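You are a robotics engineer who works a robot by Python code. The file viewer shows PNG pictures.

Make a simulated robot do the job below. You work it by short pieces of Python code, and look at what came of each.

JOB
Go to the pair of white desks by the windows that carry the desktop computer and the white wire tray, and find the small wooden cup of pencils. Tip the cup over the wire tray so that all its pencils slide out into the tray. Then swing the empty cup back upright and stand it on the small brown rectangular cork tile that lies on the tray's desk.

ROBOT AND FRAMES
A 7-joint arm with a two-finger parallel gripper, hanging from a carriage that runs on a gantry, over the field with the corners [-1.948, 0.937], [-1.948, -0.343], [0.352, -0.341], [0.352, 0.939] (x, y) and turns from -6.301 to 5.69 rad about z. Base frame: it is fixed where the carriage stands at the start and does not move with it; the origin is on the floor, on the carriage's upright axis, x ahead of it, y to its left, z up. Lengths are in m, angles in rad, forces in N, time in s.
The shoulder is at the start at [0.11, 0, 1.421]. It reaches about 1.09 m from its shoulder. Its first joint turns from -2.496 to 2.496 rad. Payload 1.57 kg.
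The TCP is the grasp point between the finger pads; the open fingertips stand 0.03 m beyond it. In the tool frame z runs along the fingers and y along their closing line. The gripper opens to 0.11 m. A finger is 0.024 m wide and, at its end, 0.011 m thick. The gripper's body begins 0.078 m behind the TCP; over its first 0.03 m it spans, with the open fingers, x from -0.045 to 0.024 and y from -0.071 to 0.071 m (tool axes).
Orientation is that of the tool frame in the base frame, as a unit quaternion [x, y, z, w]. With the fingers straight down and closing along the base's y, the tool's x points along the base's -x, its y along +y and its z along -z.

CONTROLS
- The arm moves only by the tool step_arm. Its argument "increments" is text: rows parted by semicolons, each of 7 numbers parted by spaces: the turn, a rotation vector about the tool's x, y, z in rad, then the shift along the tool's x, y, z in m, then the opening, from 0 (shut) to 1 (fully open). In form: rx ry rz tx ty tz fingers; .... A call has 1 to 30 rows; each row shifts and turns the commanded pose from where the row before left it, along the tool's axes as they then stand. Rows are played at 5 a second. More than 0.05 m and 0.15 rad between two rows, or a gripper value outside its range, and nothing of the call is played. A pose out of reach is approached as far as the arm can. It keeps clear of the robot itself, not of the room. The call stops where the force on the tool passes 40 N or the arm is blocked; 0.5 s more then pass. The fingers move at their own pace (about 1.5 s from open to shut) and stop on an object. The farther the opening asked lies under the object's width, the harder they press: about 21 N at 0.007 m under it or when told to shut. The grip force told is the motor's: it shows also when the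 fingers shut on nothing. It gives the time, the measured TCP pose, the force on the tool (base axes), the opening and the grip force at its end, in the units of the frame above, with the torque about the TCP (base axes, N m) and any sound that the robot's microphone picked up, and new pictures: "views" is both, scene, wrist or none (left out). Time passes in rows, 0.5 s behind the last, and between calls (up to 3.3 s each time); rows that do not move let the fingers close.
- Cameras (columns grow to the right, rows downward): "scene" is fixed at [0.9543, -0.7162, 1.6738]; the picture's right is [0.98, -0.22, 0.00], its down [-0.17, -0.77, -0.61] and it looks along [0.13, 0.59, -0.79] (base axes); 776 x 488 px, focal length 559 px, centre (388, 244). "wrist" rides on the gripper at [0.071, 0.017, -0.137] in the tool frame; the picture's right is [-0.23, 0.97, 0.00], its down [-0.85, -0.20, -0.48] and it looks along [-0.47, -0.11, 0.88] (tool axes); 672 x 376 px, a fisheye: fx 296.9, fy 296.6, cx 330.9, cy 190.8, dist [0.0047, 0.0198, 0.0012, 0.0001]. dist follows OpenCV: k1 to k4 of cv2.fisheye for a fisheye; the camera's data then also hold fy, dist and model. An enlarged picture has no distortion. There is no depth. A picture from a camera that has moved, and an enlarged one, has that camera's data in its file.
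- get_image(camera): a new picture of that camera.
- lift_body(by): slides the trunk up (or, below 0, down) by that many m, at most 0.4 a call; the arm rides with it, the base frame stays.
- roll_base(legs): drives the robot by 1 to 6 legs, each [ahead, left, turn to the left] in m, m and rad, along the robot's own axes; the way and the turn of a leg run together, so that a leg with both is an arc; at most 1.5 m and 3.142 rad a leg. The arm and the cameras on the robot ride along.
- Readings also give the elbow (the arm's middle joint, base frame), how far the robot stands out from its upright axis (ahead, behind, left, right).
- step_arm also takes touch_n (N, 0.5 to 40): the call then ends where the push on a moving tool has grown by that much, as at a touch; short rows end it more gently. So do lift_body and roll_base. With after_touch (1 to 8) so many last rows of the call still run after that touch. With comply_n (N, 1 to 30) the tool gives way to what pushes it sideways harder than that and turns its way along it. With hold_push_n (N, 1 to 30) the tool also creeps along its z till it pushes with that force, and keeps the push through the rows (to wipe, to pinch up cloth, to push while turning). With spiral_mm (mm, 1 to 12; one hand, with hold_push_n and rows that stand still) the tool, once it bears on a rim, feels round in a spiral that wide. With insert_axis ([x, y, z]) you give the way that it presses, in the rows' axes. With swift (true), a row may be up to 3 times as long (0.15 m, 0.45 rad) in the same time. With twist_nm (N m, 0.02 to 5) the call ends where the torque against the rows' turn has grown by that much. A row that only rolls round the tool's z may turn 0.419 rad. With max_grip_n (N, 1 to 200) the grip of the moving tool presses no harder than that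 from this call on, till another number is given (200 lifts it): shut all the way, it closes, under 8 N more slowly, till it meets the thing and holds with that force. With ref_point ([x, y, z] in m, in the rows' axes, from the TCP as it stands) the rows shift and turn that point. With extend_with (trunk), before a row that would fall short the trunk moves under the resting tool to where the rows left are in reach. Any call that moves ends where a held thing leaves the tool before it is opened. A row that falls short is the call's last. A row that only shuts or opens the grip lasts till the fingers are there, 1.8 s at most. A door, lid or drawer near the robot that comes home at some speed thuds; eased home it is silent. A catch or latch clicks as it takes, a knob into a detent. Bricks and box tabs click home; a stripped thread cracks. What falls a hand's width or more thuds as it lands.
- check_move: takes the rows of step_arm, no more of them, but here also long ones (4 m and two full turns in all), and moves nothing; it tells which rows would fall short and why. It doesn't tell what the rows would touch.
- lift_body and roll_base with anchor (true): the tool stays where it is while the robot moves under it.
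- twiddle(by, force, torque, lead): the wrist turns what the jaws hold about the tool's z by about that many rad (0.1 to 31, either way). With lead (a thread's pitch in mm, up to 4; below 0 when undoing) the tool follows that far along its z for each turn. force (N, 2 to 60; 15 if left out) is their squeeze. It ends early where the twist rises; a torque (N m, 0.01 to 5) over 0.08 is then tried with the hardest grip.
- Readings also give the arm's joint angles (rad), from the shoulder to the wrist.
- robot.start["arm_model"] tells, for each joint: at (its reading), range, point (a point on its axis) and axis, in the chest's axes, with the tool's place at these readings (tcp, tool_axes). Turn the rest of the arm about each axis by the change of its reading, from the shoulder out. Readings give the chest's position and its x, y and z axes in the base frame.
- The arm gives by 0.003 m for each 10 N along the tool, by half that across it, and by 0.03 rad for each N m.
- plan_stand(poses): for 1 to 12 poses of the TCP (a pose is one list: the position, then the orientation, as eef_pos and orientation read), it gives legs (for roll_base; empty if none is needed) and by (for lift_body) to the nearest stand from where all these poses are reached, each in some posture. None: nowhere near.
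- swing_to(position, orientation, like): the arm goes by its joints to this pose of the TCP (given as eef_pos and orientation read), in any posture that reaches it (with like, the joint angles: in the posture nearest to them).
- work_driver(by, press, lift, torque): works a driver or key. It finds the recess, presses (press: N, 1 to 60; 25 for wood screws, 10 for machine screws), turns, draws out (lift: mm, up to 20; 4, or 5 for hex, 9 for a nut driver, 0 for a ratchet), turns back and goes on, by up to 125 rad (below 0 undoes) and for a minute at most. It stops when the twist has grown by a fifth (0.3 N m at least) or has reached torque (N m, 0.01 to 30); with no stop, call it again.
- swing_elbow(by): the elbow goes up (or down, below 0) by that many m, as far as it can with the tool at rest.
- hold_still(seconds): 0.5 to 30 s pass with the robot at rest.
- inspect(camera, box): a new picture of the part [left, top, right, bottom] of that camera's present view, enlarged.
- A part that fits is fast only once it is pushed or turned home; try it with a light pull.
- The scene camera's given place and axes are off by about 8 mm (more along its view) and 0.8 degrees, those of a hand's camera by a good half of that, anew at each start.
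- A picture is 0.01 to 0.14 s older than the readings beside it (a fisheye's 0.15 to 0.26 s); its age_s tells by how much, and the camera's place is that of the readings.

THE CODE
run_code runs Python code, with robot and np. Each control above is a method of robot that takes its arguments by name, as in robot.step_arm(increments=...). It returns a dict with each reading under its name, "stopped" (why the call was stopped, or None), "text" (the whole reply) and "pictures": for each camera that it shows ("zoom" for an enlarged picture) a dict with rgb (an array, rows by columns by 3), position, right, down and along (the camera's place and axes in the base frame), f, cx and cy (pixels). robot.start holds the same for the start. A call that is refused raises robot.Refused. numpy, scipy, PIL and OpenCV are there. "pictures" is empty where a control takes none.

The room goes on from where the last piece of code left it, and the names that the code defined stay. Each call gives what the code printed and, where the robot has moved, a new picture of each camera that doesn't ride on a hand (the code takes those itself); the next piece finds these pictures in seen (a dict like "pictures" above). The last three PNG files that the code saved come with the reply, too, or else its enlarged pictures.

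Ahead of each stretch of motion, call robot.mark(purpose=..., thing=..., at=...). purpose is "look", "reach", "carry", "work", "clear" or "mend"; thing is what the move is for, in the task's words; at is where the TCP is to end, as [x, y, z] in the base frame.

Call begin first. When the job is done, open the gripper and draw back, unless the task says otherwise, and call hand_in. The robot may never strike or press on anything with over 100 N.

Request:
begin()

```text
The code runs in /workdir/runs/start0.
clock: 0.0
eef_pos: [0.7857, -0.0638, 1.1421]
orientation: [-0.001, 1.0, 0.001, 0.0]
force: [0.5, -0.3, -1.0]
torque: [-0.01, 0.0, 0.01]
gripper_width: 0.1099
gripper_force: 0.1
joint angles: [0.337, 0.613, -0.159, 0.058, 0.093, -0.684, 0.012]
elbow: [0.5677, -0.0662, 1.3835]
trunk travel left (down, up): [-0.274, 0.321]
robot x, y, heading: [0.0001, -0.0009, 0.002]
stands out: [0.838, 0.14, 0.1, 0.134]
chest position: [-0.0009, -0.0012, 1.335]
chest axes: [[1.0, 0.0, 0.0], [0.0, 1.0, 0.0], [0.0, 0.0, 1.0]]
at 0 s; pictures: scene
```

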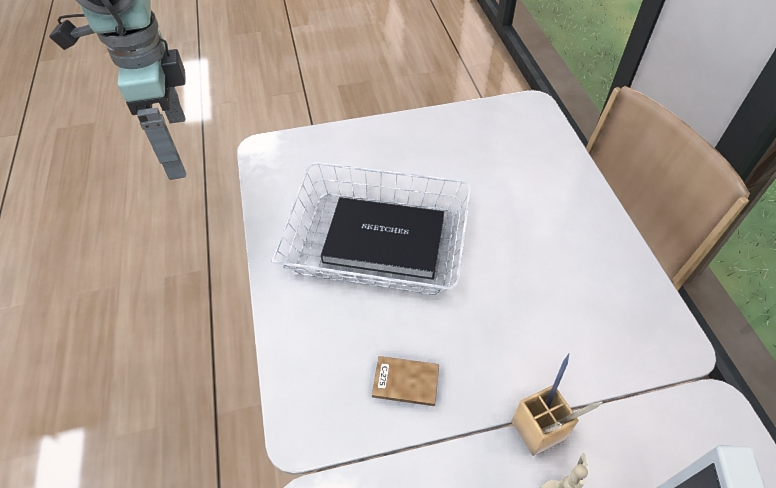

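```python
print(robot.start.keys())
print(robot.start['arm_model'])
from PIL import Image
def save(p,n):
    Image.fromarray(np.asarray(p['rgb']).astype(np.uint8)).save(n)
s=robot.start['pictures']['scene']
print({k:v for k,v in s.items() if k!='rgb'})
z=robot.inspect(camera='scene',box=[490,340,630,470]); print(z['text']); zc=z['pictures']['zoom']; save(zc,'a.png')
print({k:v for k,v in zc.items() if k!='rgb'}, zc['rgb'].shape)
z=robot.inspect(camera='scene',box=[260,150,490,310]); zt=z['pictures']['zoom']; save(zt,'b.png')
w=robot.get_image(camera='wrist'); print(w['text']); w0=w['pictures']['wrist']; save(w0,'c.png')
print({k:v for k,v in w0.items() if k!='rgb'})
```

```text
dict_keys(['stopped', 'text', 'clock', 'eef_pos', 'orientation', 'force', 'torque', 'gripper_width', 'gripper_force', 'joint angles', 'elbow', 'trunk travel left (down, up)', 'robot x, y, heading', 'stands out', 'chest position', 'chest axes', 'pictures', 'arm_model'])
{'at': [0.33755, 0.61261, -0.15813, 0.05707, 0.09268, -0.68382, 0.01134], 'range': [[-2.46091, 2.46091], [-0.41888, 0.64577], [-0.62832, 0.62832], [-0.29671, 0.64577], [-2.86234, 2.86234], [-0.68068, 0.68068], [-3.00197, 3.00197]], 'point': [[0.11, 0.0, 0.085], [0.2032, -0.0327, -0.0754], [0.3244, -0.0644, -0.0412], [0.5697, -0.0651, 0.0452], [0.6275, -0.0645, 0.0754], [0.7848, -0.0628, 0.0391], [0.7849, -0.0628, -0.0209]], 'axis': [[0.0, 0.0, -1.0], [-0.9936, -2.8307, 0.0], [0.4977, -0.1747, -1.9292], [-0.1273, -3.9845, 0.328], [0.8865, 0.0097, 0.4626], [0.033, -2.9998, -0.0001], [0.0003, 0.0, -1.0]], 'slides': [False, False, False, False, False, False, False], 'tcp': [0.7849, -0.0628, -0.1939], 'tool_axes': [[-1.0, 0.0004, -0.0003], [0.0004, 1.0, 0.0], [0.0003, 0.0, -1.0]]}
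{'position': array([ 0.9543, -0.7162,  1.6738]), 'right': array([ 0.9755, -0.2199,  0.    ]), 'down': array([-0.1744, -0.7739, -0.6088]), 'along': array([ 0.1339,  0.5939, -0.7933]), 'f': 559.3, 'cx': 388.0, 'cy': 244.0, 'age_s': 0.028}
3.75 times; it has an f, cx and cy of its own
{'position': array([ 0.9543, -0.7162,  1.6738]), 'right': array([ 0.9755, -0.2199,  0.    ]), 'down': array([-0.1744, -0.7739, -0.6088]), 'along': array([ 0.1339,  0.5939, -0.7933]), 'f': 2099.4, 'cx': -257.7, 'cy': -360.4, 'age_s': 0.028} (488, 776, 3)
taken
{'position': array([ 0.7129, -0.0471,  1.2787]), 'right': array([ 0.2264,  0.9741, -0.0016]), 'down': array([ 0.8554, -0.198 ,  0.4786]), 'along': array([ 0.4658, -0.1097, -0.878 ]), 'f': 296.9, 'cx': 330.9, 'cy': 190.8, 'fy': 296.6, 'dist': array([0.0047, 0.0198, 0.0012, 0.0001]), 'model': 'fisheye', 'age_s': 0.197}
at 0 s; pictures: a.png, b.png, c.png
```

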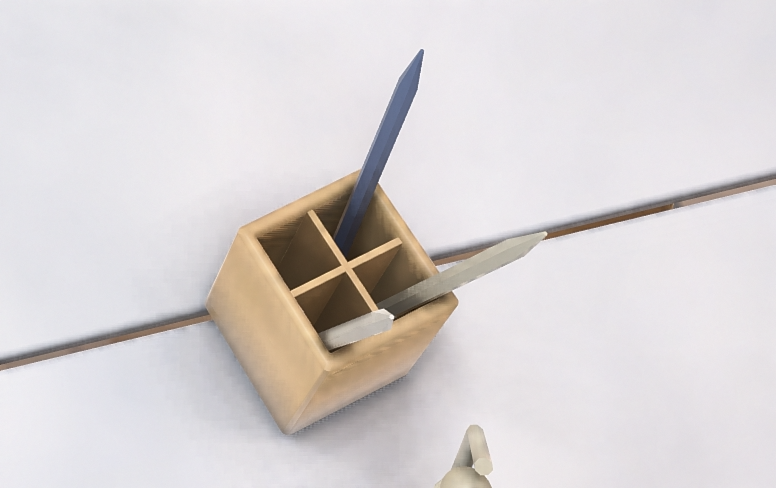

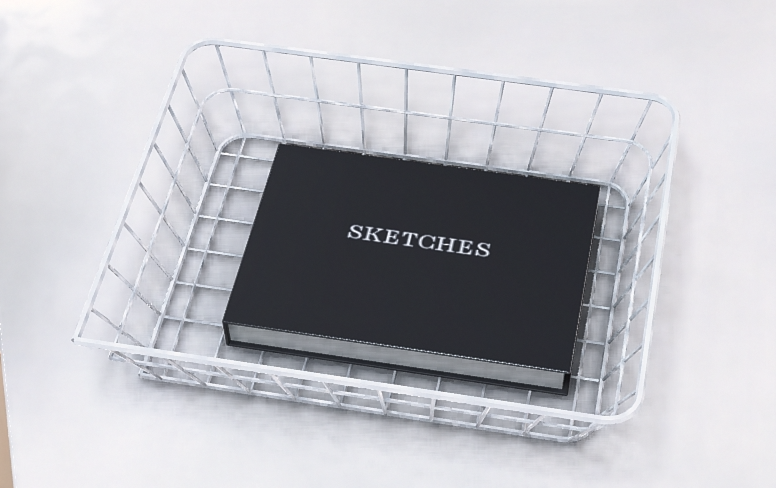

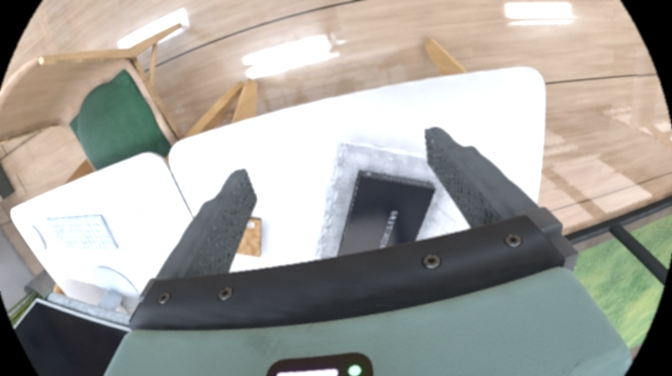

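```python
import cv2
from scipy.spatial.transform import Rotation as R
def ray(p,u,v):
    if p.get('model')=='fisheye':
        K=np.array([[p['f'],0,p['cx']],[0,p['fy'],p['cy']],[0,0,1]])
        q=cv2.fisheye.undistortPoints(np.array([[[u,v]]],float),K,np.array(p['dist'],float))[0,0]
    else:
        q=[(u-p['cx'])/p['f'],(v-p['cy'])/p.get('fy',p['f'])]
    d=q[0]*np.array(p['right'])+q[1]*np.array(p['down'])+np.array(p['along'])
    return np.array(p['position'],float),d/np.linalg.norm(d)
def onz(p,u,v,z):
    o,d=ray(p,u,v); return o+d*(z-o[2])/d[2]
def tri(*obs):
    A=np.zeros((3,3));b=np.zeros(3);rs=[]
    for p,u,v in obs:
        o,d=ray(p,u,v);M=np.eye(3)-np.outer(d,d);A+=M;b+=M@o;rs.append((o,M))
    x=np.linalg.solve(A,b)
    return x,[float(np.linalg.norm(M@(x-o))) for o,M in rs]
def proj(p,X):
    d=np.array(X,float)-np.array(p['position']);c=np.array([d@p['right'],d@p['down'],d@p['along']])
    if p.get('model')=='fisheye':
        r=np.hypot(c[0],c[1]);th=np.arctan2(r,c[2]);k=p['dist'];td=th*(1+k[0]*th**2+k[1]*th**4+k[2]*th**6+k[3]*th**8)
        return np.array([p['cx']+p['f']*td*c[0]/r,p['cy']+p['fy']*td*c[1]/r])
    return np.array([p['cx']+p['f']*c[0]/c[2],p['cy']+p.get('fy',p['f'])*c[1]/c[2]])
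z=robot.inspect(camera='wrist',box=[290,120,480,270]); wz1=z['pictures']['zoom']; save(wz1,'a.png')
z=robot.inspect(camera='wrist',box=[130,120,330,290]); wz2=z['pictures']['zoom']; save(wz2,'b.png')
z=robot.inspect(camera='scene',box=[340,330,480,430]); zk=z['pictures']['zoom']; save(zk,'c.png')
print({k:v for k,v in wz1.items() if k!='rgb'})
```

```text
{'position': array([ 0.7129, -0.0471,  1.2787]), 'right': array([ 0.2264,  0.9741, -0.0016]), 'down': array([ 0.8554, -0.198 ,  0.4786]), 'along': array([ 0.4658, -0.1097, -0.878 ]), 'f': 955.0, 'cx': 135.5, 'cy': 320.0, 'age_s': 0.197}
at 0 s; pictures: a.png, b.png, c.png
```

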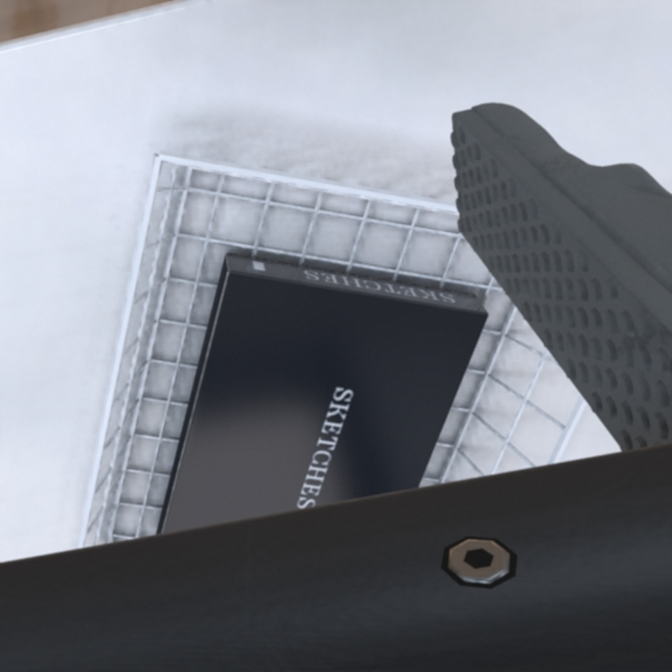

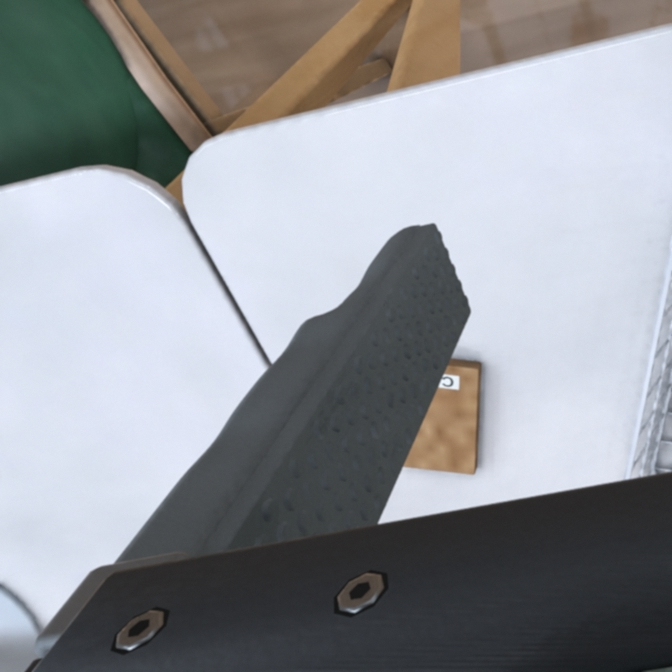

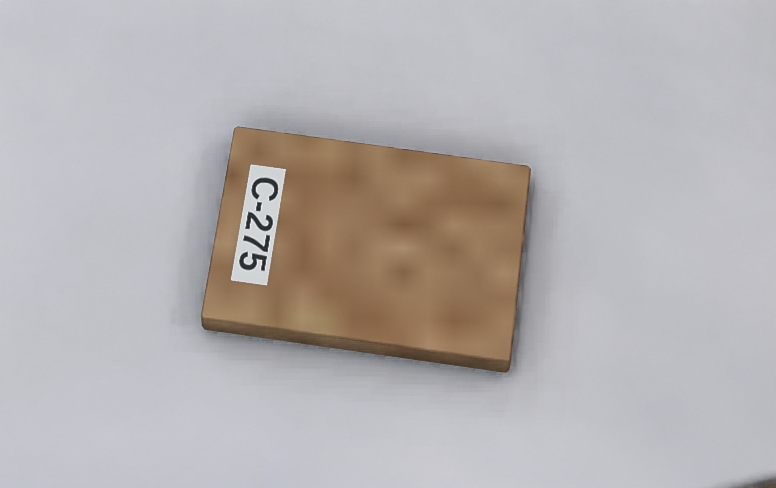

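```python
np.set_printoptions(precision=4,suppress=True)
print('tile far-right',tri((zk,530,167),(wz2,474,474)))
print('tile far-left',tri((zk,235,127),(wz2,478,368)))
print('label',tri((zk,286,169),(wz2,459,390)))
print('book near-left',tri((zt,224,321),(wz1,227,272)))
print('book far-left',tri((zt,279,144),(wz1,487,314)))
print('tray rim near-left',tri((zt,73,340),(wz1,157,155)))
print('S',tri((zt,353,232),(wz1,343,394)))
print('desk corner',tri((s,241,142),(w0,540,72)))
print('desk corner',tri((s,272,465),(w0,172,147)))
```

```text
tile far-right (array([ 1.1336, -0.3155,  0.7565]), [0.005657560108806837, 0.005657560108806859])
tile far-left (array([ 1.0324, -0.2758,  0.7561]), [0.005583246096772579, 0.005583246096772478])
label (array([ 1.0472, -0.2968,  0.758 ]), [0.005101337106287321, 0.005101337106287467])
book near-left (array([ 0.9654, -0.0479,  0.7775]), [0.005675157486421454, 0.005675157486421287])
book far-left (array([1.0279, 0.0989, 0.7756]), [0.004767380278485801, 0.004767380278486078])
tray rim near-left (array([ 0.8722, -0.0708,  0.818 ]), [0.004591623414837682, 0.004591623414837497])
S (array([1.0632, 0.007 , 0.7781]), [0.004329862743887491, 0.004329862743887453])
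desk corner (array([0.8278, 0.3763, 0.7314]), [0.0021906965197465, 0.0021906965197464896])
desk corner (array([ 0.8252, -0.4162,  0.7395]), [0.005188201381787733, 0.0051882013817876275])
at 0 s; pictures: none, as the robot has not moved
```

```python
zd=0.745
B=[onz(zc,*p,zd) for p in [(206,306),(287,436),(412,373)]]
print(B,np.linalg.norm(B[0]-B[1]),np.linalg.norm(B[2]-B[1]))
for h in [0.07,0.08,0.09,0.1]:
    T=[onz(zc,*p,zd+h) for p in [(240,229),(329,366),(459,298),(368,166)]]
    print(h,T,[np.linalg.norm(T[i]-T[(i+1)%4]).round(4) for i in range(4)])
print('tile',[onz(zk,*p,0.756) for p in [(235,127),(530,167),(510,361),(202,318)]])
print('book',[onz(zt,*p,0.777) for p in [(279,144),(600,185),(570,372),(224,321)]])
print('rim',[onz(zt,*p,0.818) for p in [(195,38),(682,100),(638,424),(73,340)]])
print('desk',[onz(s,*p,0.745) for p in [(236,138),(548,88),(722,372),(268,476)]])
z=robot.inspect(camera='scene',box=[500,400,776,488]); zf=z['pictures']['zoom']; save(zf,'a.png')
z=robot.inspect(camera='scene',box=[505,375,610,460]); zc2=z['pictures']['zoom']; save(zc2,'b.png')
z=robot.inspect(camera='wrist',box=[0,130,200,376]); wz3=z['pictures']['zoom']; save(wz3,'c.png')
```

```text
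[array([ 1.2311, -0.4341,  0.745 ]), array([ 1.2452, -0.4956,  0.745 ]), array([ 1.309 , -0.4822,  0.745 ])] 0.06313981416521876 0.06512678701560246
0.07 [array([ 1.2359, -0.4272,  0.815 ]), array([ 1.2504, -0.4898,  0.815 ]), array([ 1.314 , -0.4753,  0.815 ]), array([ 1.3001, -0.4127,  0.815 ])] [np.float64(0.0643), np.float64(0.0652), np.float64(0.0641), np.float64(0.0658)]
0.08 [array([ 1.2326, -0.4305,  0.825 ]), array([ 1.247 , -0.4924,  0.825 ]), array([ 1.3098, -0.4781,  0.825 ]), array([ 1.2961, -0.4162,  0.825 ])] [np.float64(0.0635), np.float64(0.0644), np.float64(0.0634), np.float64(0.065)]
0.09 [array([ 1.2294, -0.4339,  0.835 ]), array([ 1.2435, -0.4951,  0.835 ]), array([ 1.3056, -0.4809,  0.835 ]), array([ 1.2921, -0.4198,  0.835 ])] [np.float64(0.0628), np.float64(0.0637), np.float64(0.0626), np.float64(0.0643)]
0.1 [array([ 1.2261, -0.4373,  0.845 ]), array([ 1.2401, -0.4977,  0.845 ]), array([ 1.3014, -0.4837,  0.845 ]), array([ 1.288 , -0.4233,  0.845 ])] [np.float64(0.062), np.float64(0.0629), np.float64(0.0619), np.float64(0.0635)]
tile [array([ 1.0372, -0.2724,  0.756 ]), array([ 1.1386, -0.3116,  0.756 ]), array([ 1.1118, -0.3803,  0.756 ]), array([ 1.0105, -0.3415,  0.756 ])]
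book [array([1.031 , 0.1026, 0.777 ]), array([1.242 , 0.0157, 0.777 ]), array([ 1.1792, -0.1317,  0.777 ]), array([ 0.9698, -0.0431,  0.777 ])]
rim [array([0.9863, 0.1787, 0.818 ]), array([1.3058, 0.0444, 0.818 ]), array([ 1.1983, -0.2036,  0.818 ]), array([ 0.876 , -0.0678,  0.818 ])]
desk [array([0.8198, 0.3803, 0.745 ]), array([1.6419, 0.3964, 0.745 ]), array([ 1.6281, -0.4319,  0.745 ]), array([ 0.8231, -0.432 ,  0.745 ])]
at 0 s; pictures: a.png, b.png, c.png
```

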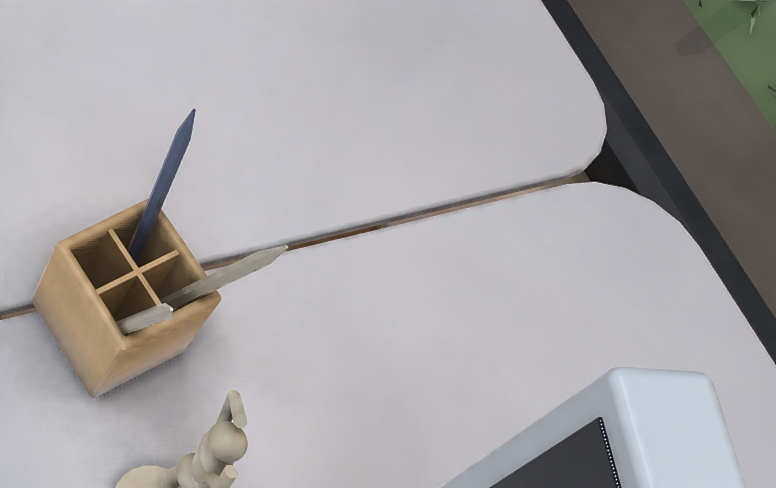

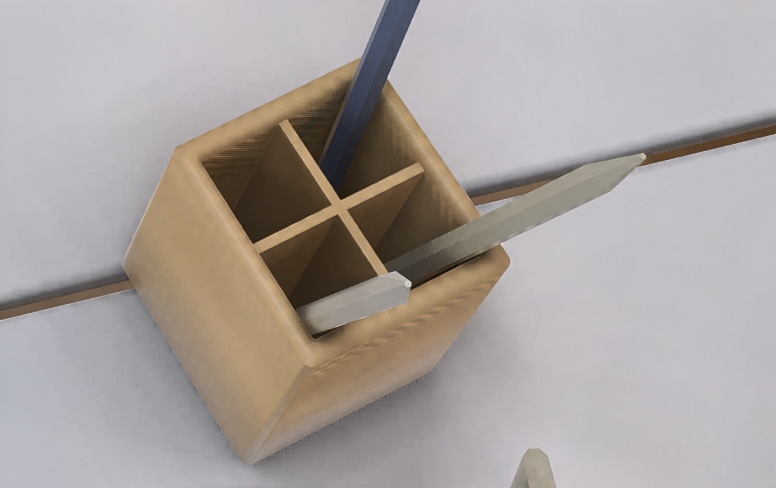

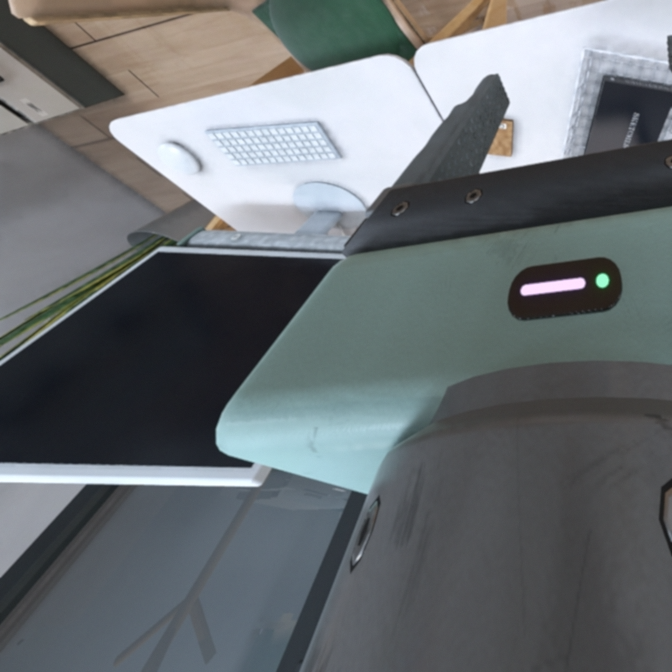

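```python
print('monitor corner',tri((zf,612,370),(wz3,262,485)))
for h in (0.89,0.91,0.93):
    print(h,[onz(zc,*p,h) for p in [(422,50),(547,234),(392,318)]])
print('fig base',onz(zf,148,467,0.755), 'fig hand',[onz(zf,233,392,h) for h in (0.9,0.95,1.0)])
def toolR(yaw,pitch,roll=0):
    y_,p_=np.radians(yaw),np.radians(pitch)
    zt_=np.array([np.cos(y_)*np.cos(p_),np.sin(y_)*np.cos(p_),-np.sin(p_)])
    yt=np.array([-np.sin(y_),np.cos(y_),0]);xt=np.cross(yt,zt_)
    return R.from_matrix(np.c_[xt,yt,zt_])*R.from_rotvec([0,0,np.radians(roll)])
al=32
Rg=toolR(12.7,al); cax=Rg.inv().apply([0,0,1])
for yaw,pit,rol in [(20,10,-120),(20,10,-135),(15,10,-140),(10,10,-150),(15,5,-140),(25,5,-130),(25,15,-130),(30,20,-90)]:
    c=toolR(yaw,pit,rol).apply(cax); print(yaw,pit,rol,'tilt',np.degrees(np.arccos(c[2])).round(1),'dir',np.degrees(np.arctan2(c[1],c[0])).round(1))
P=lambda p,r:list(map(float,p))+list(map(float,r.as_quat()))
poses=[P([1.18,-0.476,0.81],Rg),P([1.27,-0.456,0.79],Rg),P([1.25,-0.43,0.92],Rg),P([1.18,-0.05,0.92],toolR(30,20,-90)),P([1.18,-0.05,0.91],toolR(15,8,-140)),P([1.0745,-0.3265,0.80],toolR(-21,al))]
print(robot.plan_stand(poses=poses))
```

```text
monitor corner (array([ 1.2544, -0.6291,  1.2084]), [0.0034547513740324615, 0.003454751374032435])
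0.89 [array([ 1.3114, -0.3971,  0.89  ]), array([ 1.3264, -0.4804,  0.89  ]), array([ 1.2547, -0.4979,  0.89  ])]
0.91 [array([ 1.3023, -0.4052,  0.91  ]), array([ 1.3169, -0.4864,  0.91  ]), array([ 1.247 , -0.5034,  0.91  ])]
0.93 [array([ 1.2932, -0.4134,  0.93  ]), array([ 1.3074, -0.4924,  0.93  ]), array([ 1.2394, -0.509 ,  0.93  ])]
fig base [ 1.258  -0.5397  0.755 ] fig hand [array([ 1.2636, -0.5444,  0.9   ]), array([ 1.2436, -0.5555,  0.95  ]), array([ 1.2236, -0.5666,  1.    ])]
20 10 -120 tilt 109.0 dir 149.0
20 10 -135 tilt 119.9 dir 156.2
15 10 -140 tilt 123.2 dir 154.3
10 10 -150 tilt 129.1 dir 156.9
15 5 -140 tilt 126.9 dir 152.0
25 5 -130 tilt 119.8 dir 156.5
25 15 -130 tilt 112.9 dir 160.1
30 20 -90 tilt 79.6 dir 150.4
{'stopped': None, 'text': 'legs: [[0.3524, -0.3382, 0.0]]\nby: -0.2', 'legs': [[0.3524, -0.3382, 0.0]], 'by': -0.2, 'pictures': {}}
at 0 s; pictures: scene
```

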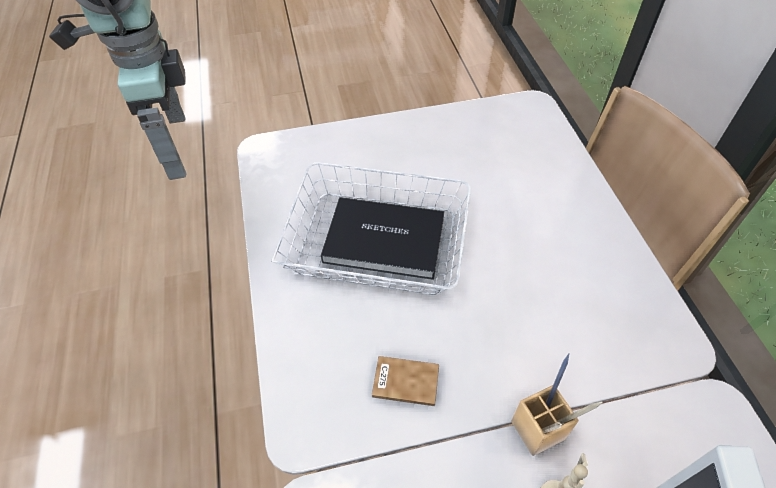

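```python
from scipy.optimize import least_squares
from scipy.spatial.transform import Slerp
M=robot.start['arm_model']; q0=np.array(M['at']); rng=np.array(M['range']); PT=np.array(M['point']); AX=np.array(M['axis'])
def fk(q,chest):
    Rm=np.eye(3);t=np.zeros(3);pts=[]
    for i in range(7):
        pts.append(Rm@PT[i]+t+chest)
        Ri=R.from_rotvec(AX[i]*(q[i]-q0[i])).as_matrix()
        t=Rm@(PT[i]-Ri@PT[i])+t;Rm=Rm@Ri
    return Rm@np.array(M['tcp'])+t+chest,R.from_matrix(Rm@np.array(M['tool_axes']).T),np.array(pts)
def ik(p,r,chest,qi):
    qi=np.clip(qi,rng[:,0]+1e-4,rng[:,1]-1e-4);w=np.linalg.norm(AX,axis=1)
    def f(q):
        a,b,_=fk(q,chest);return np.r_[a-p,0.3*(b*r.inv()).as_rotvec(),0.003*w*(q-qi)]
    o=least_squares(f,qi,bounds=(rng[:,0],rng[:,1]));return o.x,np.linalg.norm(o.fun[:6])
for ch in ([0.35,-0.33,1.135],[0.35,-0.25,1.135],[0.35,-0.25,1.2]):
    q=q0.copy();print(ch)
    for ps in poses:
        q,e=ik(np.array(ps[:3]),R.from_quat(ps[3:]),np.array(ch),q);pp=fk(q,np.array(ch))[2];print(q.round(2),round(e,4),pp[3].round(2),pp[5].round(2), pp[1].round(2))
```

```text
[0.35, -0.33, 1.135]
[ 1.28  0.43 -0.63  0.03  0.11 -0.22 -0.45] 0.0001 [ 0.79 -0.55  1.02] [ 0.99 -0.52  0.93] [ 0.49 -0.42  1.06]
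[ 0.83  0.42 -0.36  0.1   0.25 -0.27 -0.55] 0.0001 [ 0.87 -0.51  0.98] [ 1.08 -0.5   0.91] [ 0.53 -0.4   1.06]
[ 1.    0.53 -0.53  0.07  0.22 -0.29 -0.21] 0.0001 [ 0.85 -0.5   1.09] [ 1.06 -0.47  1.04] [ 0.51 -0.41  1.06]
[ 0.29  0.63 -0.47 -0.14  0.22  0.01 -1.53] 0.0003 [ 0.87 -0.22  1.17] [ 0.99 -0.16  1.  ] [ 0.55 -0.36  1.06]
[-0.    0.58 -0.27 -0.21  0.5   0.19 -2.75] 0.0001 [ 0.9  -0.18  1.14] [ 0.96 -0.11  0.94] [ 0.56 -0.33  1.06]
[ 0.79  0.56 -0.63 -0.26  1.31  0.21 -0.62] 0.0002 [ 0.86 -0.36  1.11] [ 0.89 -0.26  0.92] [ 0.53 -0.4   1.06]
[0.35, -0.25, 1.135]
[ 1.32  0.39 -0.55  0.1   0.21 -0.3  -0.69] 0.0001 [ 0.78 -0.51  0.98] [ 0.99 -0.52  0.93] [ 0.48 -0.35  1.06]
[ 0.75  0.41 -0.2   0.14  0.5  -0.33 -0.76] 0.0002 [ 0.87 -0.48  0.95] [ 1.08 -0.5   0.91] [ 0.53 -0.32  1.06]
[ 1.02  0.52 -0.43  0.08  0.39 -0.32 -0.46] 0.0001 [ 0.84 -0.48  1.08] [ 1.06 -0.47  1.04] [ 0.51 -0.33  1.06]
[ 0.74  0.6  -0.63 -0.06  0.48 -0.06 -1.83] 0.0005 [ 0.85 -0.26  1.13] [ 0.99 -0.16  1.  ] [ 0.53 -0.32  1.06]
[ 0.44  0.58 -0.5  -0.17  0.61  0.16 -2.82] 0.0001 [ 0.88 -0.2   1.12] [ 0.96 -0.11  0.94] [ 0.55 -0.29  1.06]
[ 0.93  0.58 -0.63 -0.26  1.14  0.17 -0.54] 0.0003 [ 0.85 -0.34  1.12] [ 0.89 -0.26  0.92] [ 0.52 -0.33  1.06]
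[0.35, -0.25, 1.2]
[ 1.25  0.33 -0.49  0.12  0.22 -0.3  -0.85] 0.0002 [ 0.78 -0.5   0.99] [ 0.99 -0.52  0.93] [ 0.49 -0.34  1.12]
[ 0.49  0.38  0.01  0.12  0.79 -0.31 -0.98] 0.008 [ 0.87 -0.46  0.98] [ 1.07 -0.49  0.92] [ 0.55 -0.3   1.12]
[-0.02  0.38  0.41  0.22  1.02 -0.44 -0.66] 0.0001 [ 0.85 -0.42  1.02] [ 1.06 -0.47  1.04] [ 0.56 -0.25  1.12]
[-0.53  0.24  0.49  0.43  0.92 -0.39 -1.44] 0.0 [ 0.82 -0.28  0.94] [ 0.99 -0.16  1.  ] [ 0.55 -0.2   1.12]
[-0.77  0.16  0.49  0.44  0.2  -0.33 -1.75] 0.0001 [ 0.78 -0.22  0.89] [ 0.96 -0.11  0.94] [ 0.53 -0.18  1.12]
[-0.02  0.14 -0.06  0.6  -0.43 -0.6   0.04] 0.0001 [ 0.74 -0.21  0.78] [ 0.89 -0.26  0.92] [ 0.56 -0.25  1.12]
at 0 s; pictures: none, as the robot has not moved
```

```python
robot.mark(purpose='reach',thing='wooden cup of pencils',at=[1.27,-0.456,0.79])
r=robot.roll_base(legs=[[0.35,-0.335,0]]);print(r['text'])
w1=robot.get_image(camera='wrist')['pictures']['wrist'];save(w1,'a.png')
if not r['stopped']:
    r=robot.lift_body(by=-0.2);print(r['text'])
    w2=robot.get_image(camera='wrist')['pictures']['wrist'];save(w2,'b.png')
```

```text
clock: 2.9
eef_pos: [1.1322, -0.393, 1.1415]
orientation: [-0.002, 1.0, 0.0, 0.0]
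force: [-0.3, 0.5, -0.3]
torque: [0.03, 0.03, 0.0]
gripper_width: 0.1099
gripper_force: 0.1
joint angles: [0.337, 0.613, -0.157, 0.058, 0.093, -0.684, 0.01]
elbow: [0.9162, -0.3931, 1.3817]
trunk travel left (down, up): [-0.274, 0.321]
robot x, y, heading: [0.3455, -0.331, 0.005]
stands out: [0.838, 0.14, 0.1, 0.133]
chest position: [0.3451, -0.3331, 1.3364]
chest axes: [[1.0, 0.0048, -0.0001], [-0.0048, 1.0, 0.0001], [0.0001, -0.0001, 1.0]]
clock: 6.0
eef_pos: [1.1314, -0.3925, 0.9422]
orientation: [-0.002, 1.0, 0.0, 0.001]
force: [-1.1, 0.1, -0.7]
torque: [-0.02, 0.0, 0.02]
gripper_width: 0.1099
gripper_force: 0.2
joint angles: [0.351, 0.614, -0.168, 0.056, 0.099, -0.681, 0.017]
elbow: [0.9129, -0.4, 1.1824]
trunk travel left (down, up): [-0.074, 0.521]
robot x, y, heading: [0.3459, -0.3313, 0.005]
stands out: [0.837, 0.14, 0.1, 0.133]
chest position: [0.3451, -0.3345, 1.1367]
chest axes: [[1.0, 0.0047, 0.0], [-0.0047, 1.0, 0.0001], [0.0, -0.0001, 1.0]]
at 6 s; pictures: scene, a.png, b.png
```

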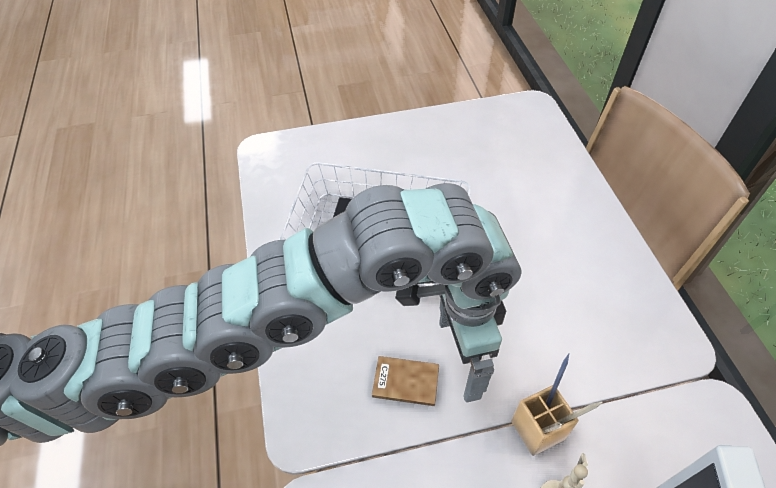

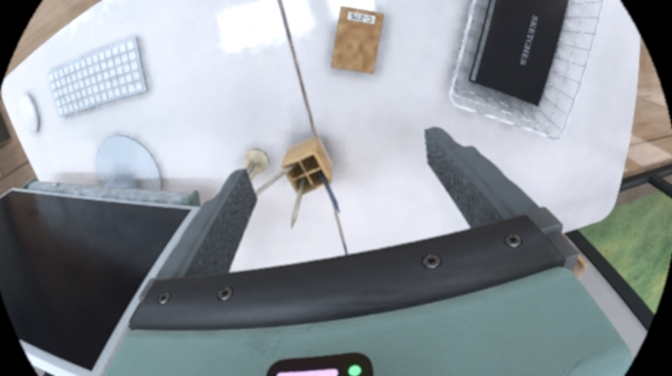

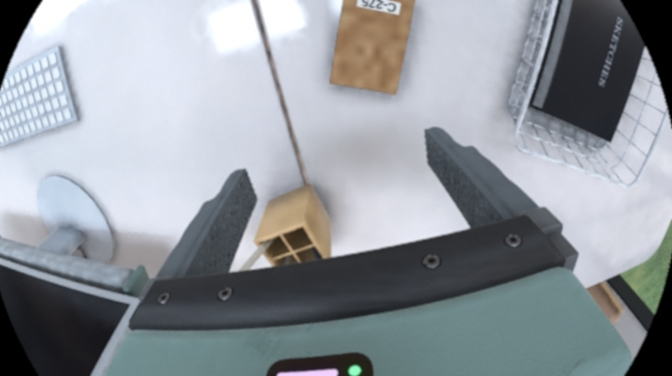

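```python
def crop(p,box,k,n):
    im=Image.fromarray(np.asarray(p['rgb']).astype(np.uint8)).crop(box);im.resize((im.width*k,im.height*k),Image.BICUBIC).save(n)
crop(w1,(235,125,355,235),8,'a.png')
wz4=robot.inspect(camera='wrist',box=[230,170,350,280])['pictures']['zoom'];save(wz4,'b.png')
wz5=robot.inspect(camera='wrist',box=[310,0,430,110])['pictures']['zoom'];save(wz5,'c.png')
print(w1['position'],w2['position'])
```

```text
[ 1.0596 -0.3762  1.2783] [ 1.0584 -0.3776  1.0778]
at 6 s; pictures: a.png, b.png, c.png
```

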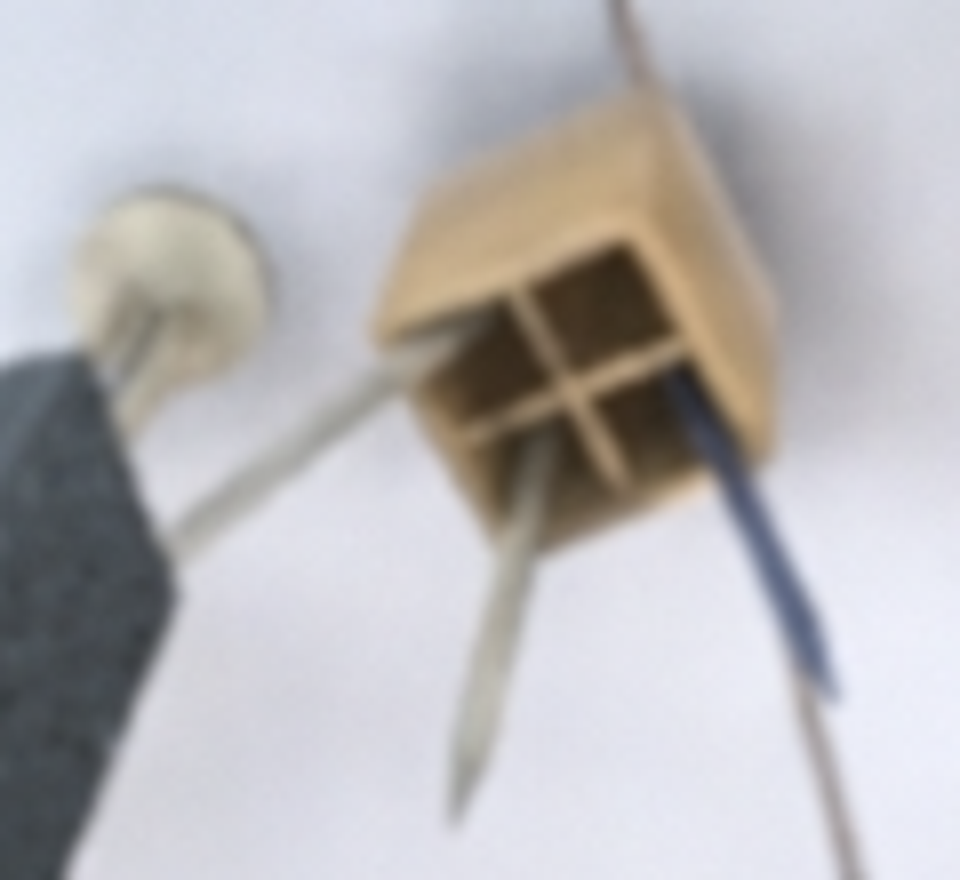

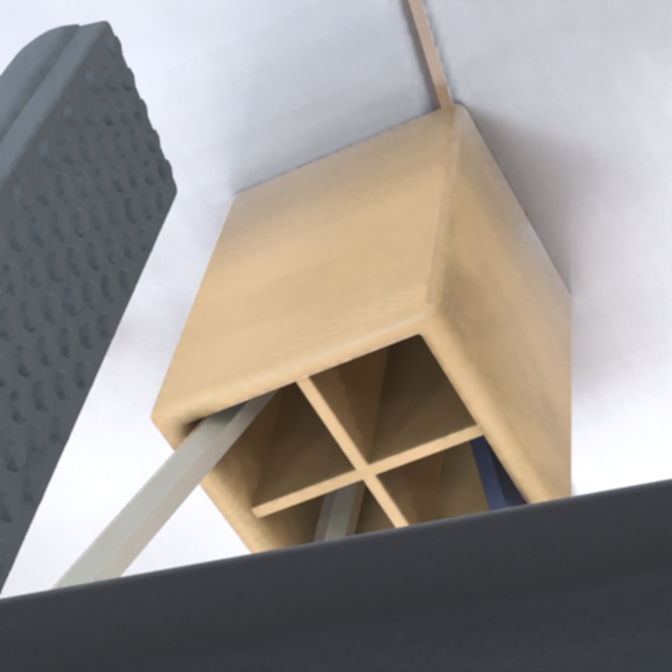

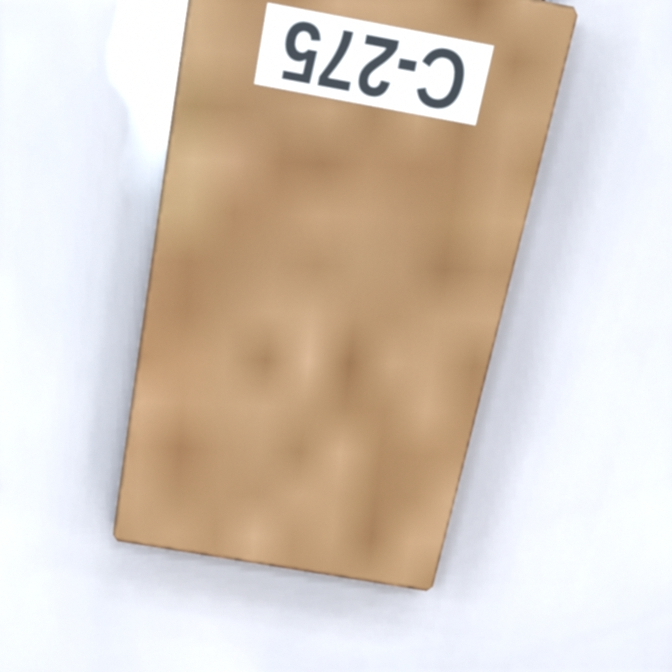

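```python
c1=lambda u,v:(w1,235+u/8-0.5,125+v/8-0.5)
print('cross',tri((zc2,339,207),(wz4,367,472)),tri(c1(570,392),(wz4,367,472)),tri(c1(570,392),(zc2,339,207)))
print('inner corner',tri((zc2,200,161),(wz4,420,334)),tri(c1(628,237),(wz4,420,334)))
print('bottom corner',tri((zc2,123,266),(wz4,460,101)),tri((zc2,247,465),(wz4,235,194)))
print('blue tip',tri(c1(838,703),(zc,422,50)));print('grey tip',tri(c1(455,830),(zc,547,234)))
print('tile FR',tri((wz5,432,590),(wz2,474,474)),tri((wz5,432,590),(zk,530,167)))
print('tile FL',tri((wz5,577,8),(wz2,478,368)),tri((wz5,577,8),(zk,235,127)))
print('label',tri((wz5,476,125),(wz2,459,390)),tri((wz5,476,125),(zk,286,169)))
print('tile NR',tri((wz5,114,540),(zk,510,361)))
for zz in (0.74,0.745,0.75):
    b=[onz(wz4,*p,zz) for p in [(235,194),(460,101),(572,293)]];print(zz,b,np.linalg.norm(b[0]-b[1]),np.linalg.norm(b[2]-b[1]),(b[0]+b[2])/2,np.degrees(np.arctan2(*(b[1]-b[0])[[1,0]]))-90)
print('fig base',onz(*c1(170,285),0.755),onz(*c1(270,285),0.755))
print('book w1',tri((w1,470,79),(zt,570,372)),tri((w1,470,79),(w2,531,105)),tri((w1,538,105),(zt,600,185)))
```

```text
cross (array([ 1.2611, -0.462 ,  0.8338]), [0.0060286585158069814, 0.006028658515807132]) (array([ 1.2561, -0.4642,  0.832 ]), [0.0005710503416079482, 0.0005710503416080059]) (array([ 1.2583, -0.4617,  0.8407]), [0.005380094901145251, 0.005380094901145521])
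inner corner (array([ 1.2289, -0.442 ,  0.8356]), [0.0057930566287399945, 0.005793056628739855]) (array([ 1.2248, -0.4439,  0.8329]), [0.0008402648482648056, 0.0008402648482649831])
bottom corner (array([ 1.2232, -0.4382,  0.7514]), [0.005859688327366081, 0.005859688327366036]) (array([ 1.237 , -0.499 ,  0.7501]), [0.006475064553348203, 0.006475064553348157])
blue tip (array([ 1.29  , -0.414 ,  0.9255]), [0.004938598842208824, 0.004938598842209524])
grey tip (array([ 1.3071, -0.4912,  0.9186]), [0.005396586264388505, 0.005396586264388444])
tile FR (array([ 1.1308, -0.3193,  0.7523]), [7.920003638629546e-06, 7.920003638948631e-06]) (array([ 1.1286, -0.3243,  0.783 ]), [0.004505536856663092, 0.004505536856662996])
tile FL (array([ 1.0291, -0.2795,  0.752 ]), [3.616253531402983e-05, 3.6162535314218426e-05]) (array([ 1.0333, -0.2939,  0.8001]), [0.00013588256280441, 0.00013588256280443176])
label (array([ 1.0439, -0.3006,  0.7543]), [0.0004809832824084319, 0.00048098328240826755]) (array([ 1.0464, -0.3121,  0.7992]), [0.0009556670531873142, 0.0009556670531872044])
tile NR (array([ 1.1041, -0.3881,  0.7776]), [0.003965010967743009, 0.0039650109677429])
0.74 [array([ 1.2354, -0.5039,  0.74  ]), array([ 1.2227, -0.4419,  0.74  ]), array([ 1.2838, -0.4279,  0.74  ])] 0.06328859103630524 0.06276354447973162 [ 1.2596 -0.4659  0.74  ] 11.608732643079136
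0.745 [array([ 1.2328, -0.5021,  0.745 ]), array([ 1.2202, -0.441 ,  0.745 ]), array([ 1.2805, -0.4272,  0.745 ])] 0.06235181497004846 0.0618345399729268 [ 1.2566 -0.4646  0.745 ] 11.608732643079037
0.75 [array([ 1.2302, -0.5002,  0.75  ]), array([ 1.2178, -0.44  ,  0.75  ]), array([ 1.2772, -0.4264,  0.75  ])] 0.061415038903791776 0.06090553546612217 [ 1.2537 -0.4633  0.75  ] 11.608732643079108
fig base [ 1.2398 -0.5668  0.755 ] [ 1.2458 -0.5425  0.755 ]
book w1 (array([ 1.1505, -0.1881,  0.8653]), [0.0066300446999440245, 0.006630044699943666]) (array([ 1.1718, -0.1293,  0.7377]), [0.001965584956016129, 0.001965584956016449]) (array([1.2337, 0.0058, 0.7837]), [0.006337850710122463, 0.006337850710122947])
at 6 s; pictures: none, as the robot has not moved
```

```python
zg=robot.inspect(camera='scene',box=[380,260,560,410])['pictures']['zoom'];save(zg,'a.png')
crop(s,(30,0,230,190),5,'b.png')
r0=robot.start;R0=R.from_quat(r0['orientation'])
for v in [(0,0,0),(0,-0.055,0.03),(0,0.055,0.03),(0.071,0.017,-0.137),(0.1,0.017,-0.16),(-0.045,-0.071,-0.078),(-0.045,0.0,-0.078),(-0.045,0.0,-0.108),(-0.06,0,-0.13)]:
    print(v,(proj(s,np.array(r0['eef_pos'])+R0.apply(v))-[30,0])*5)
for v in [(0.007,-0.055,0.03),(-0.007,-0.055,0.03),(0.007,0.055,0.03),(-0.007,0.055,0.03)]:
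    print(v,proj(w0,np.array(r0['eef_pos'])+R0.apply(v)),proj(wz1 if v[1]>0 else wz2,np.array(r0['eef_pos'])+R0.apply(v)))
```

```text
(0, 0, 0) [695.3626 680.4182]
(0, -0.055, 0.03) [726.8958 893.028 ]
(0, 0.055, 0.03) [728.07  635.596]
(0.071, 0.017, -0.137) [219.7643 248.4289]
(0.1, 0.017, -0.16) [ 46.1805 177.7884]
(-0.045, -0.071, -0.078) [781.9756 602.5852]
(-0.045, 0.0, -0.078) [779.6818 427.5998]
(-0.045, 0.0, -0.108) [745.672  328.8217]
(-0.06, 0, -0.13) [781.5229 244.2071]
(0.007, -0.055, 0.03) [245.67   176.4238] [434.9474 245.2693]
(-0.007, -0.055, 0.03) [252.9803 194.9629] [456.6403 297.3456]
(0.007, 0.055, 0.03) [417.7765 139.4069] [425.9856 147.9851]
(-0.007, 0.055, 0.03) [420.1567 160.1962] [432.4606 218.0769]
at 6 s; pictures: a.png, b.png
```

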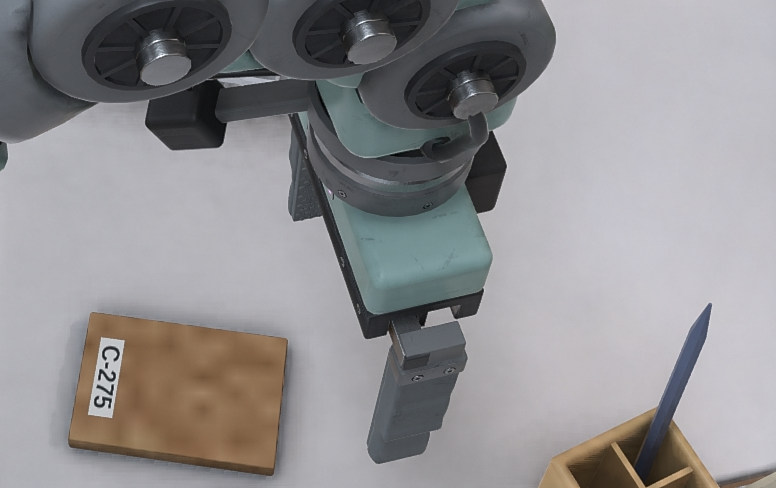

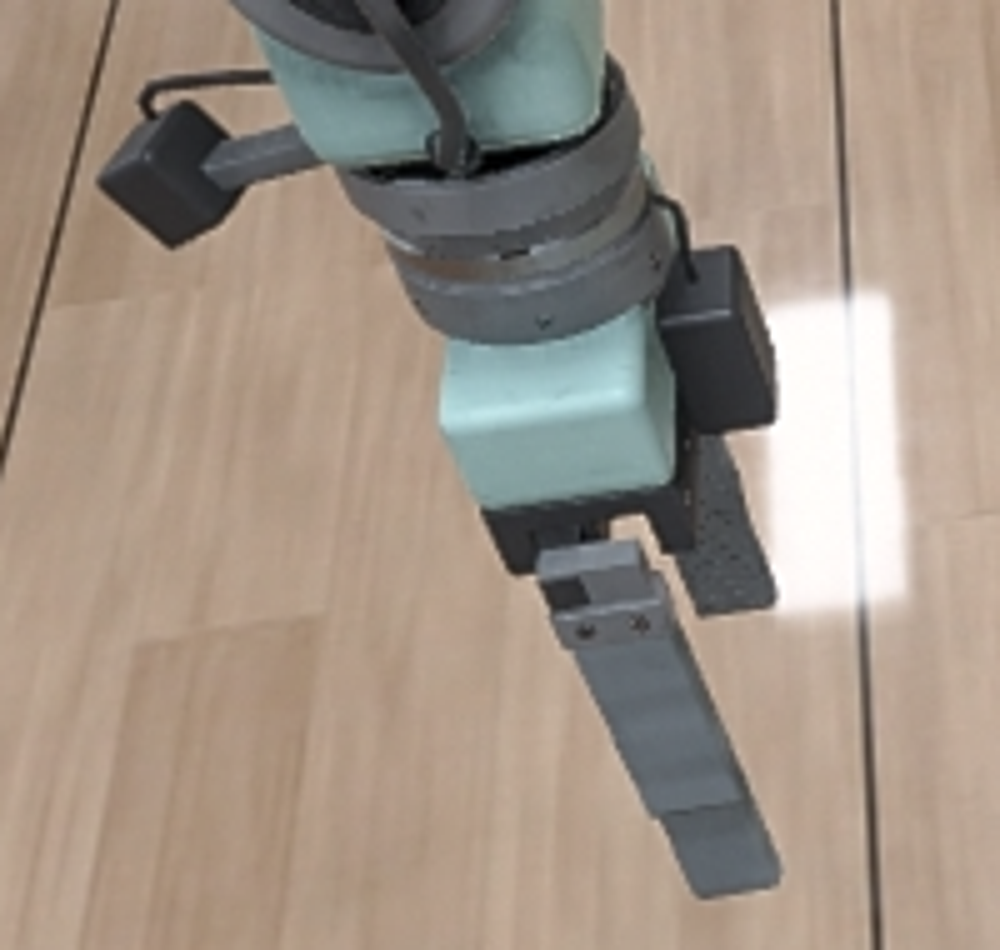

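```python
from scipy.interpolate import PchipInterpolator
from scipy.spatial.transform import RotationSpline
def cur(r): return np.array(r['eef_pos'],float),R.from_quat(r['orientation'])
def rows_from(ps,rs,gs):
    out=[]
    for i in range(1,len(ps)):
        dr=(rs[i-1].inv()*rs[i]).as_rotvec();dt=rs[i-1].inv().apply(ps[i]-ps[i-1])
        assert np.linalg.norm(dr)<0.149 and np.linalg.norm(dt)<0.049,(i,dr,dt)
        out.append(' '.join('%.5f'%x for x in [*dr,*dt,gs[i]]))
    return out
def path(r,wps,n,g0,g1,ts=None):
    p0,r0_=cur(r);Ps=np.array([p0]+[w[0] for w in wps],float);Rs=R.concatenate([r0_]+[w[1] for w in wps])
    ts=np.linspace(0,1,len(Ps)) if ts is None else np.array(ts)
    u=np.linspace(0,1,n+1);u=np.clip(0.35*u+0.65*(3*u**2-2*u**3),0,1)
    ps=PchipInterpolator(ts,Ps)(u);rs=Slerp(ts,Rs)(u)
    return rows_from(ps,rs,g0+(g1-g0)*u)
al=27; yawc=12.0
Rg=toolR(yawc,al); tz=Rg.apply([0,0,1])
G=np.array([1.254,-0.467,0.789])
pre=G-0.085*tz
rows=path(r,[(pre,Rg)],13,1,0.86)
cm=robot.check_move(increments=';'.join(rows));print(cm)
```

```text
{'stopped': None, 'text': 'every row is in reach', 'every row is in reach': '', 'pictures': {}}
at 6 s; pictures: scene
```

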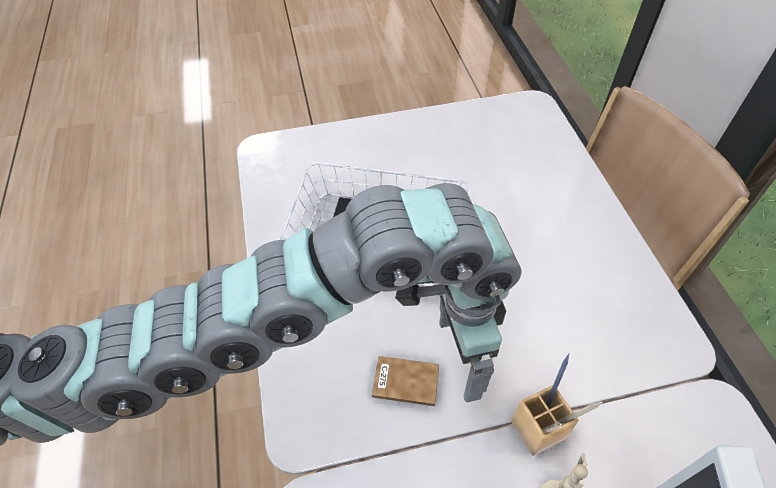

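```python
robot.mark(purpose='reach',thing='wooden cup of pencils',at=G.tolist())
r=robot.step_arm(increments=';'.join(rows),views='wrist');print(r['text'],pre,Rg.as_quat())
w3=r['pictures']['wrist'];save(w3,'a.png')
wz6=robot.inspect(camera='wrist',box=[230,60,450,280])['pictures']['zoom'];save(wz6,'b.png')
```

```text
clock: 9.3
eef_pos: [1.1792, -0.4828, 0.8271]
orientation: [-0.088, 0.848, 0.056, 0.52]
force: [0.4, 0.6, -0.8]
torque: [-0.05, 0.03, 0.01]
gripper_width: 0.094
gripper_force: 0.1
joint angles: [0.925, 0.178, -0.52, 0.361, -0.098, -0.449, -0.885]
elbow: [0.7784, -0.4102, 0.8767]
joints allow a turn about the tool's z of: [3.84, -2.618]
trunk travel left (down, up): [-0.074, 0.521]
robot x, y, heading: [0.3459, -0.3313, 0.005]
stands out: [0.875, 0.14, 0.106, 0.259]
chest position: [0.3466, -0.3334, 1.1338]
chest axes: [[1.0, 0.0047, 0.0], [-0.0047, 1.0, -0.0001], [0.0, 0.0001, 1.0]] [ 1.1799 -0.4827  0.8276] [-0.0891  0.848   0.0546  0.5196]
at 9 s; pictures: scene, a.png, b.png
```

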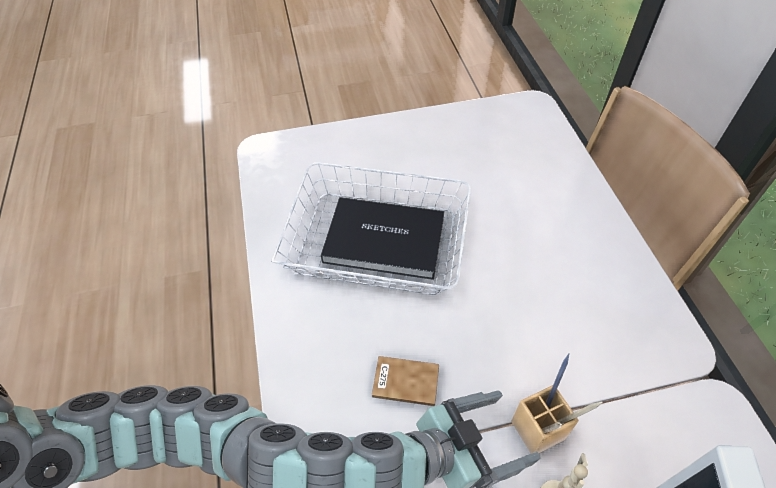

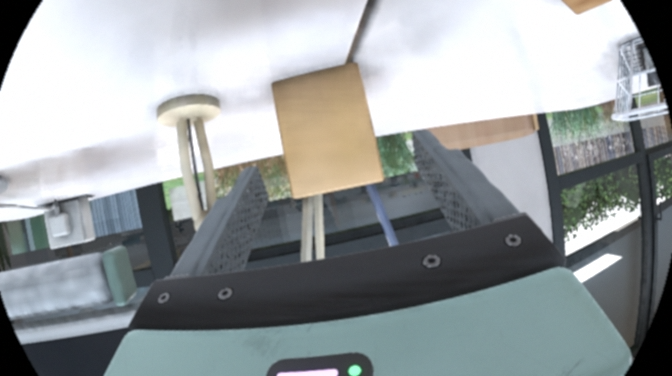

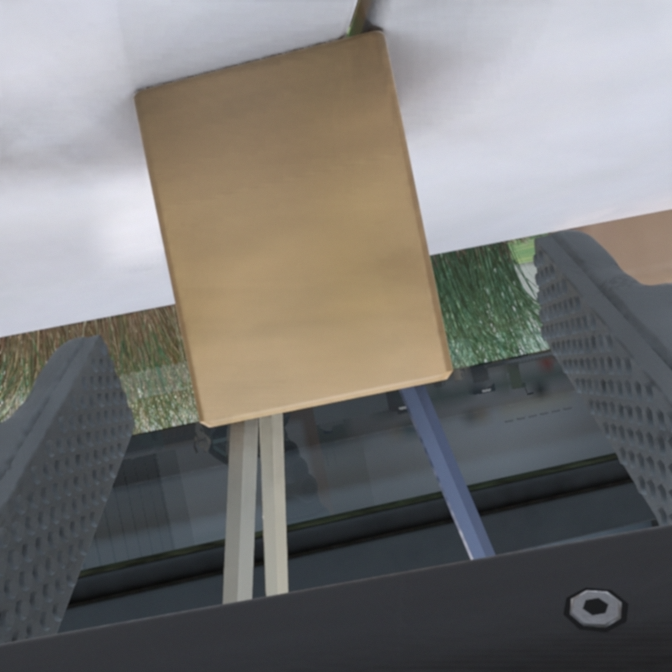

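```python
A=tri((wz6,135,93),(wz4,235,194));Bc=tri((wz6,385,29),(wz4,460,101));C=tri((wz6,201,427),(wz4,151,418));D=tri((wz6,454,379),(wz4,431,312))
print(A,Bc,C,D)
p,Rc=cur(r)
print('face mid in tool',Rc.inv().apply((A[0]+Bc[0]+C[0]+D[0])/4-p))
for v in [(0.012,-0.047,0.03),(-0.012,-0.047,0.03),(0.012,0.047,0.03),(-0.012,0.047,0.03)]:
    print(v,proj(wz6,p+Rc.apply(v)))
q=np.array(r['joint angles']);ch=np.array(r['chest position'])
print(fk(q,ch)[0],fk(q,ch)[2])
q2,e=ik(G,Rg,ch,q);print(q2,e,fk(q2,ch)[2])
```

```text
(array([ 1.2356, -0.5047,  0.7403]), [0.000858695168119364, 0.0008586951681194501]) (array([ 1.2219, -0.4413,  0.7409]), [0.0004807119555498018, 0.00048071195554986047]) (array([ 1.2354, -0.5056,  0.8287]), [0.0011111740409548128, 0.0011111740409548913]) (array([ 1.2217, -0.4418,  0.8303]), [0.00012360053216369242, 0.00012360053216378848])
face mid in tool [ 0.0147 -0.0012  0.0639]
(0.012, -0.047, 0.03) [ 97.0578 331.1521]
(-0.012, -0.047, 0.03) [131.5014 420.7189]
(0.012, 0.047, 0.03) [511.8595 240.0104]
(-0.012, 0.047, 0.03) [523.1188 340.0352]
[ 1.1932 -0.4368  0.7648] [[ 0.4566 -0.3334  1.2188]
 [ 0.5161 -0.4123  1.0584]
 [ 0.5639 -0.4588  0.947 ]
 [ 0.7941 -0.3929  0.8454]
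 [ 0.8345 -0.4348  0.8747]
 [ 0.9897 -0.4789  0.8703]
 [ 1.0422 -0.4681  0.8432]]
[ 0.806   0.298  -0.3577  0.2827  0.1563 -0.3985 -0.629 ] 8.984859175046239e-05 [[ 0.4566 -0.3334  1.2188]
 [ 0.525  -0.4047  1.0584]
 [ 0.6023 -0.4704  0.9773]
 [ 0.8401 -0.4728  0.8721]
 [ 0.8901 -0.4987  0.905 ]
 [ 1.0508 -0.5101  0.8948]
 [ 1.1032 -0.499   0.8676]]
at 9 s; pictures: none, as the robot has not moved
```

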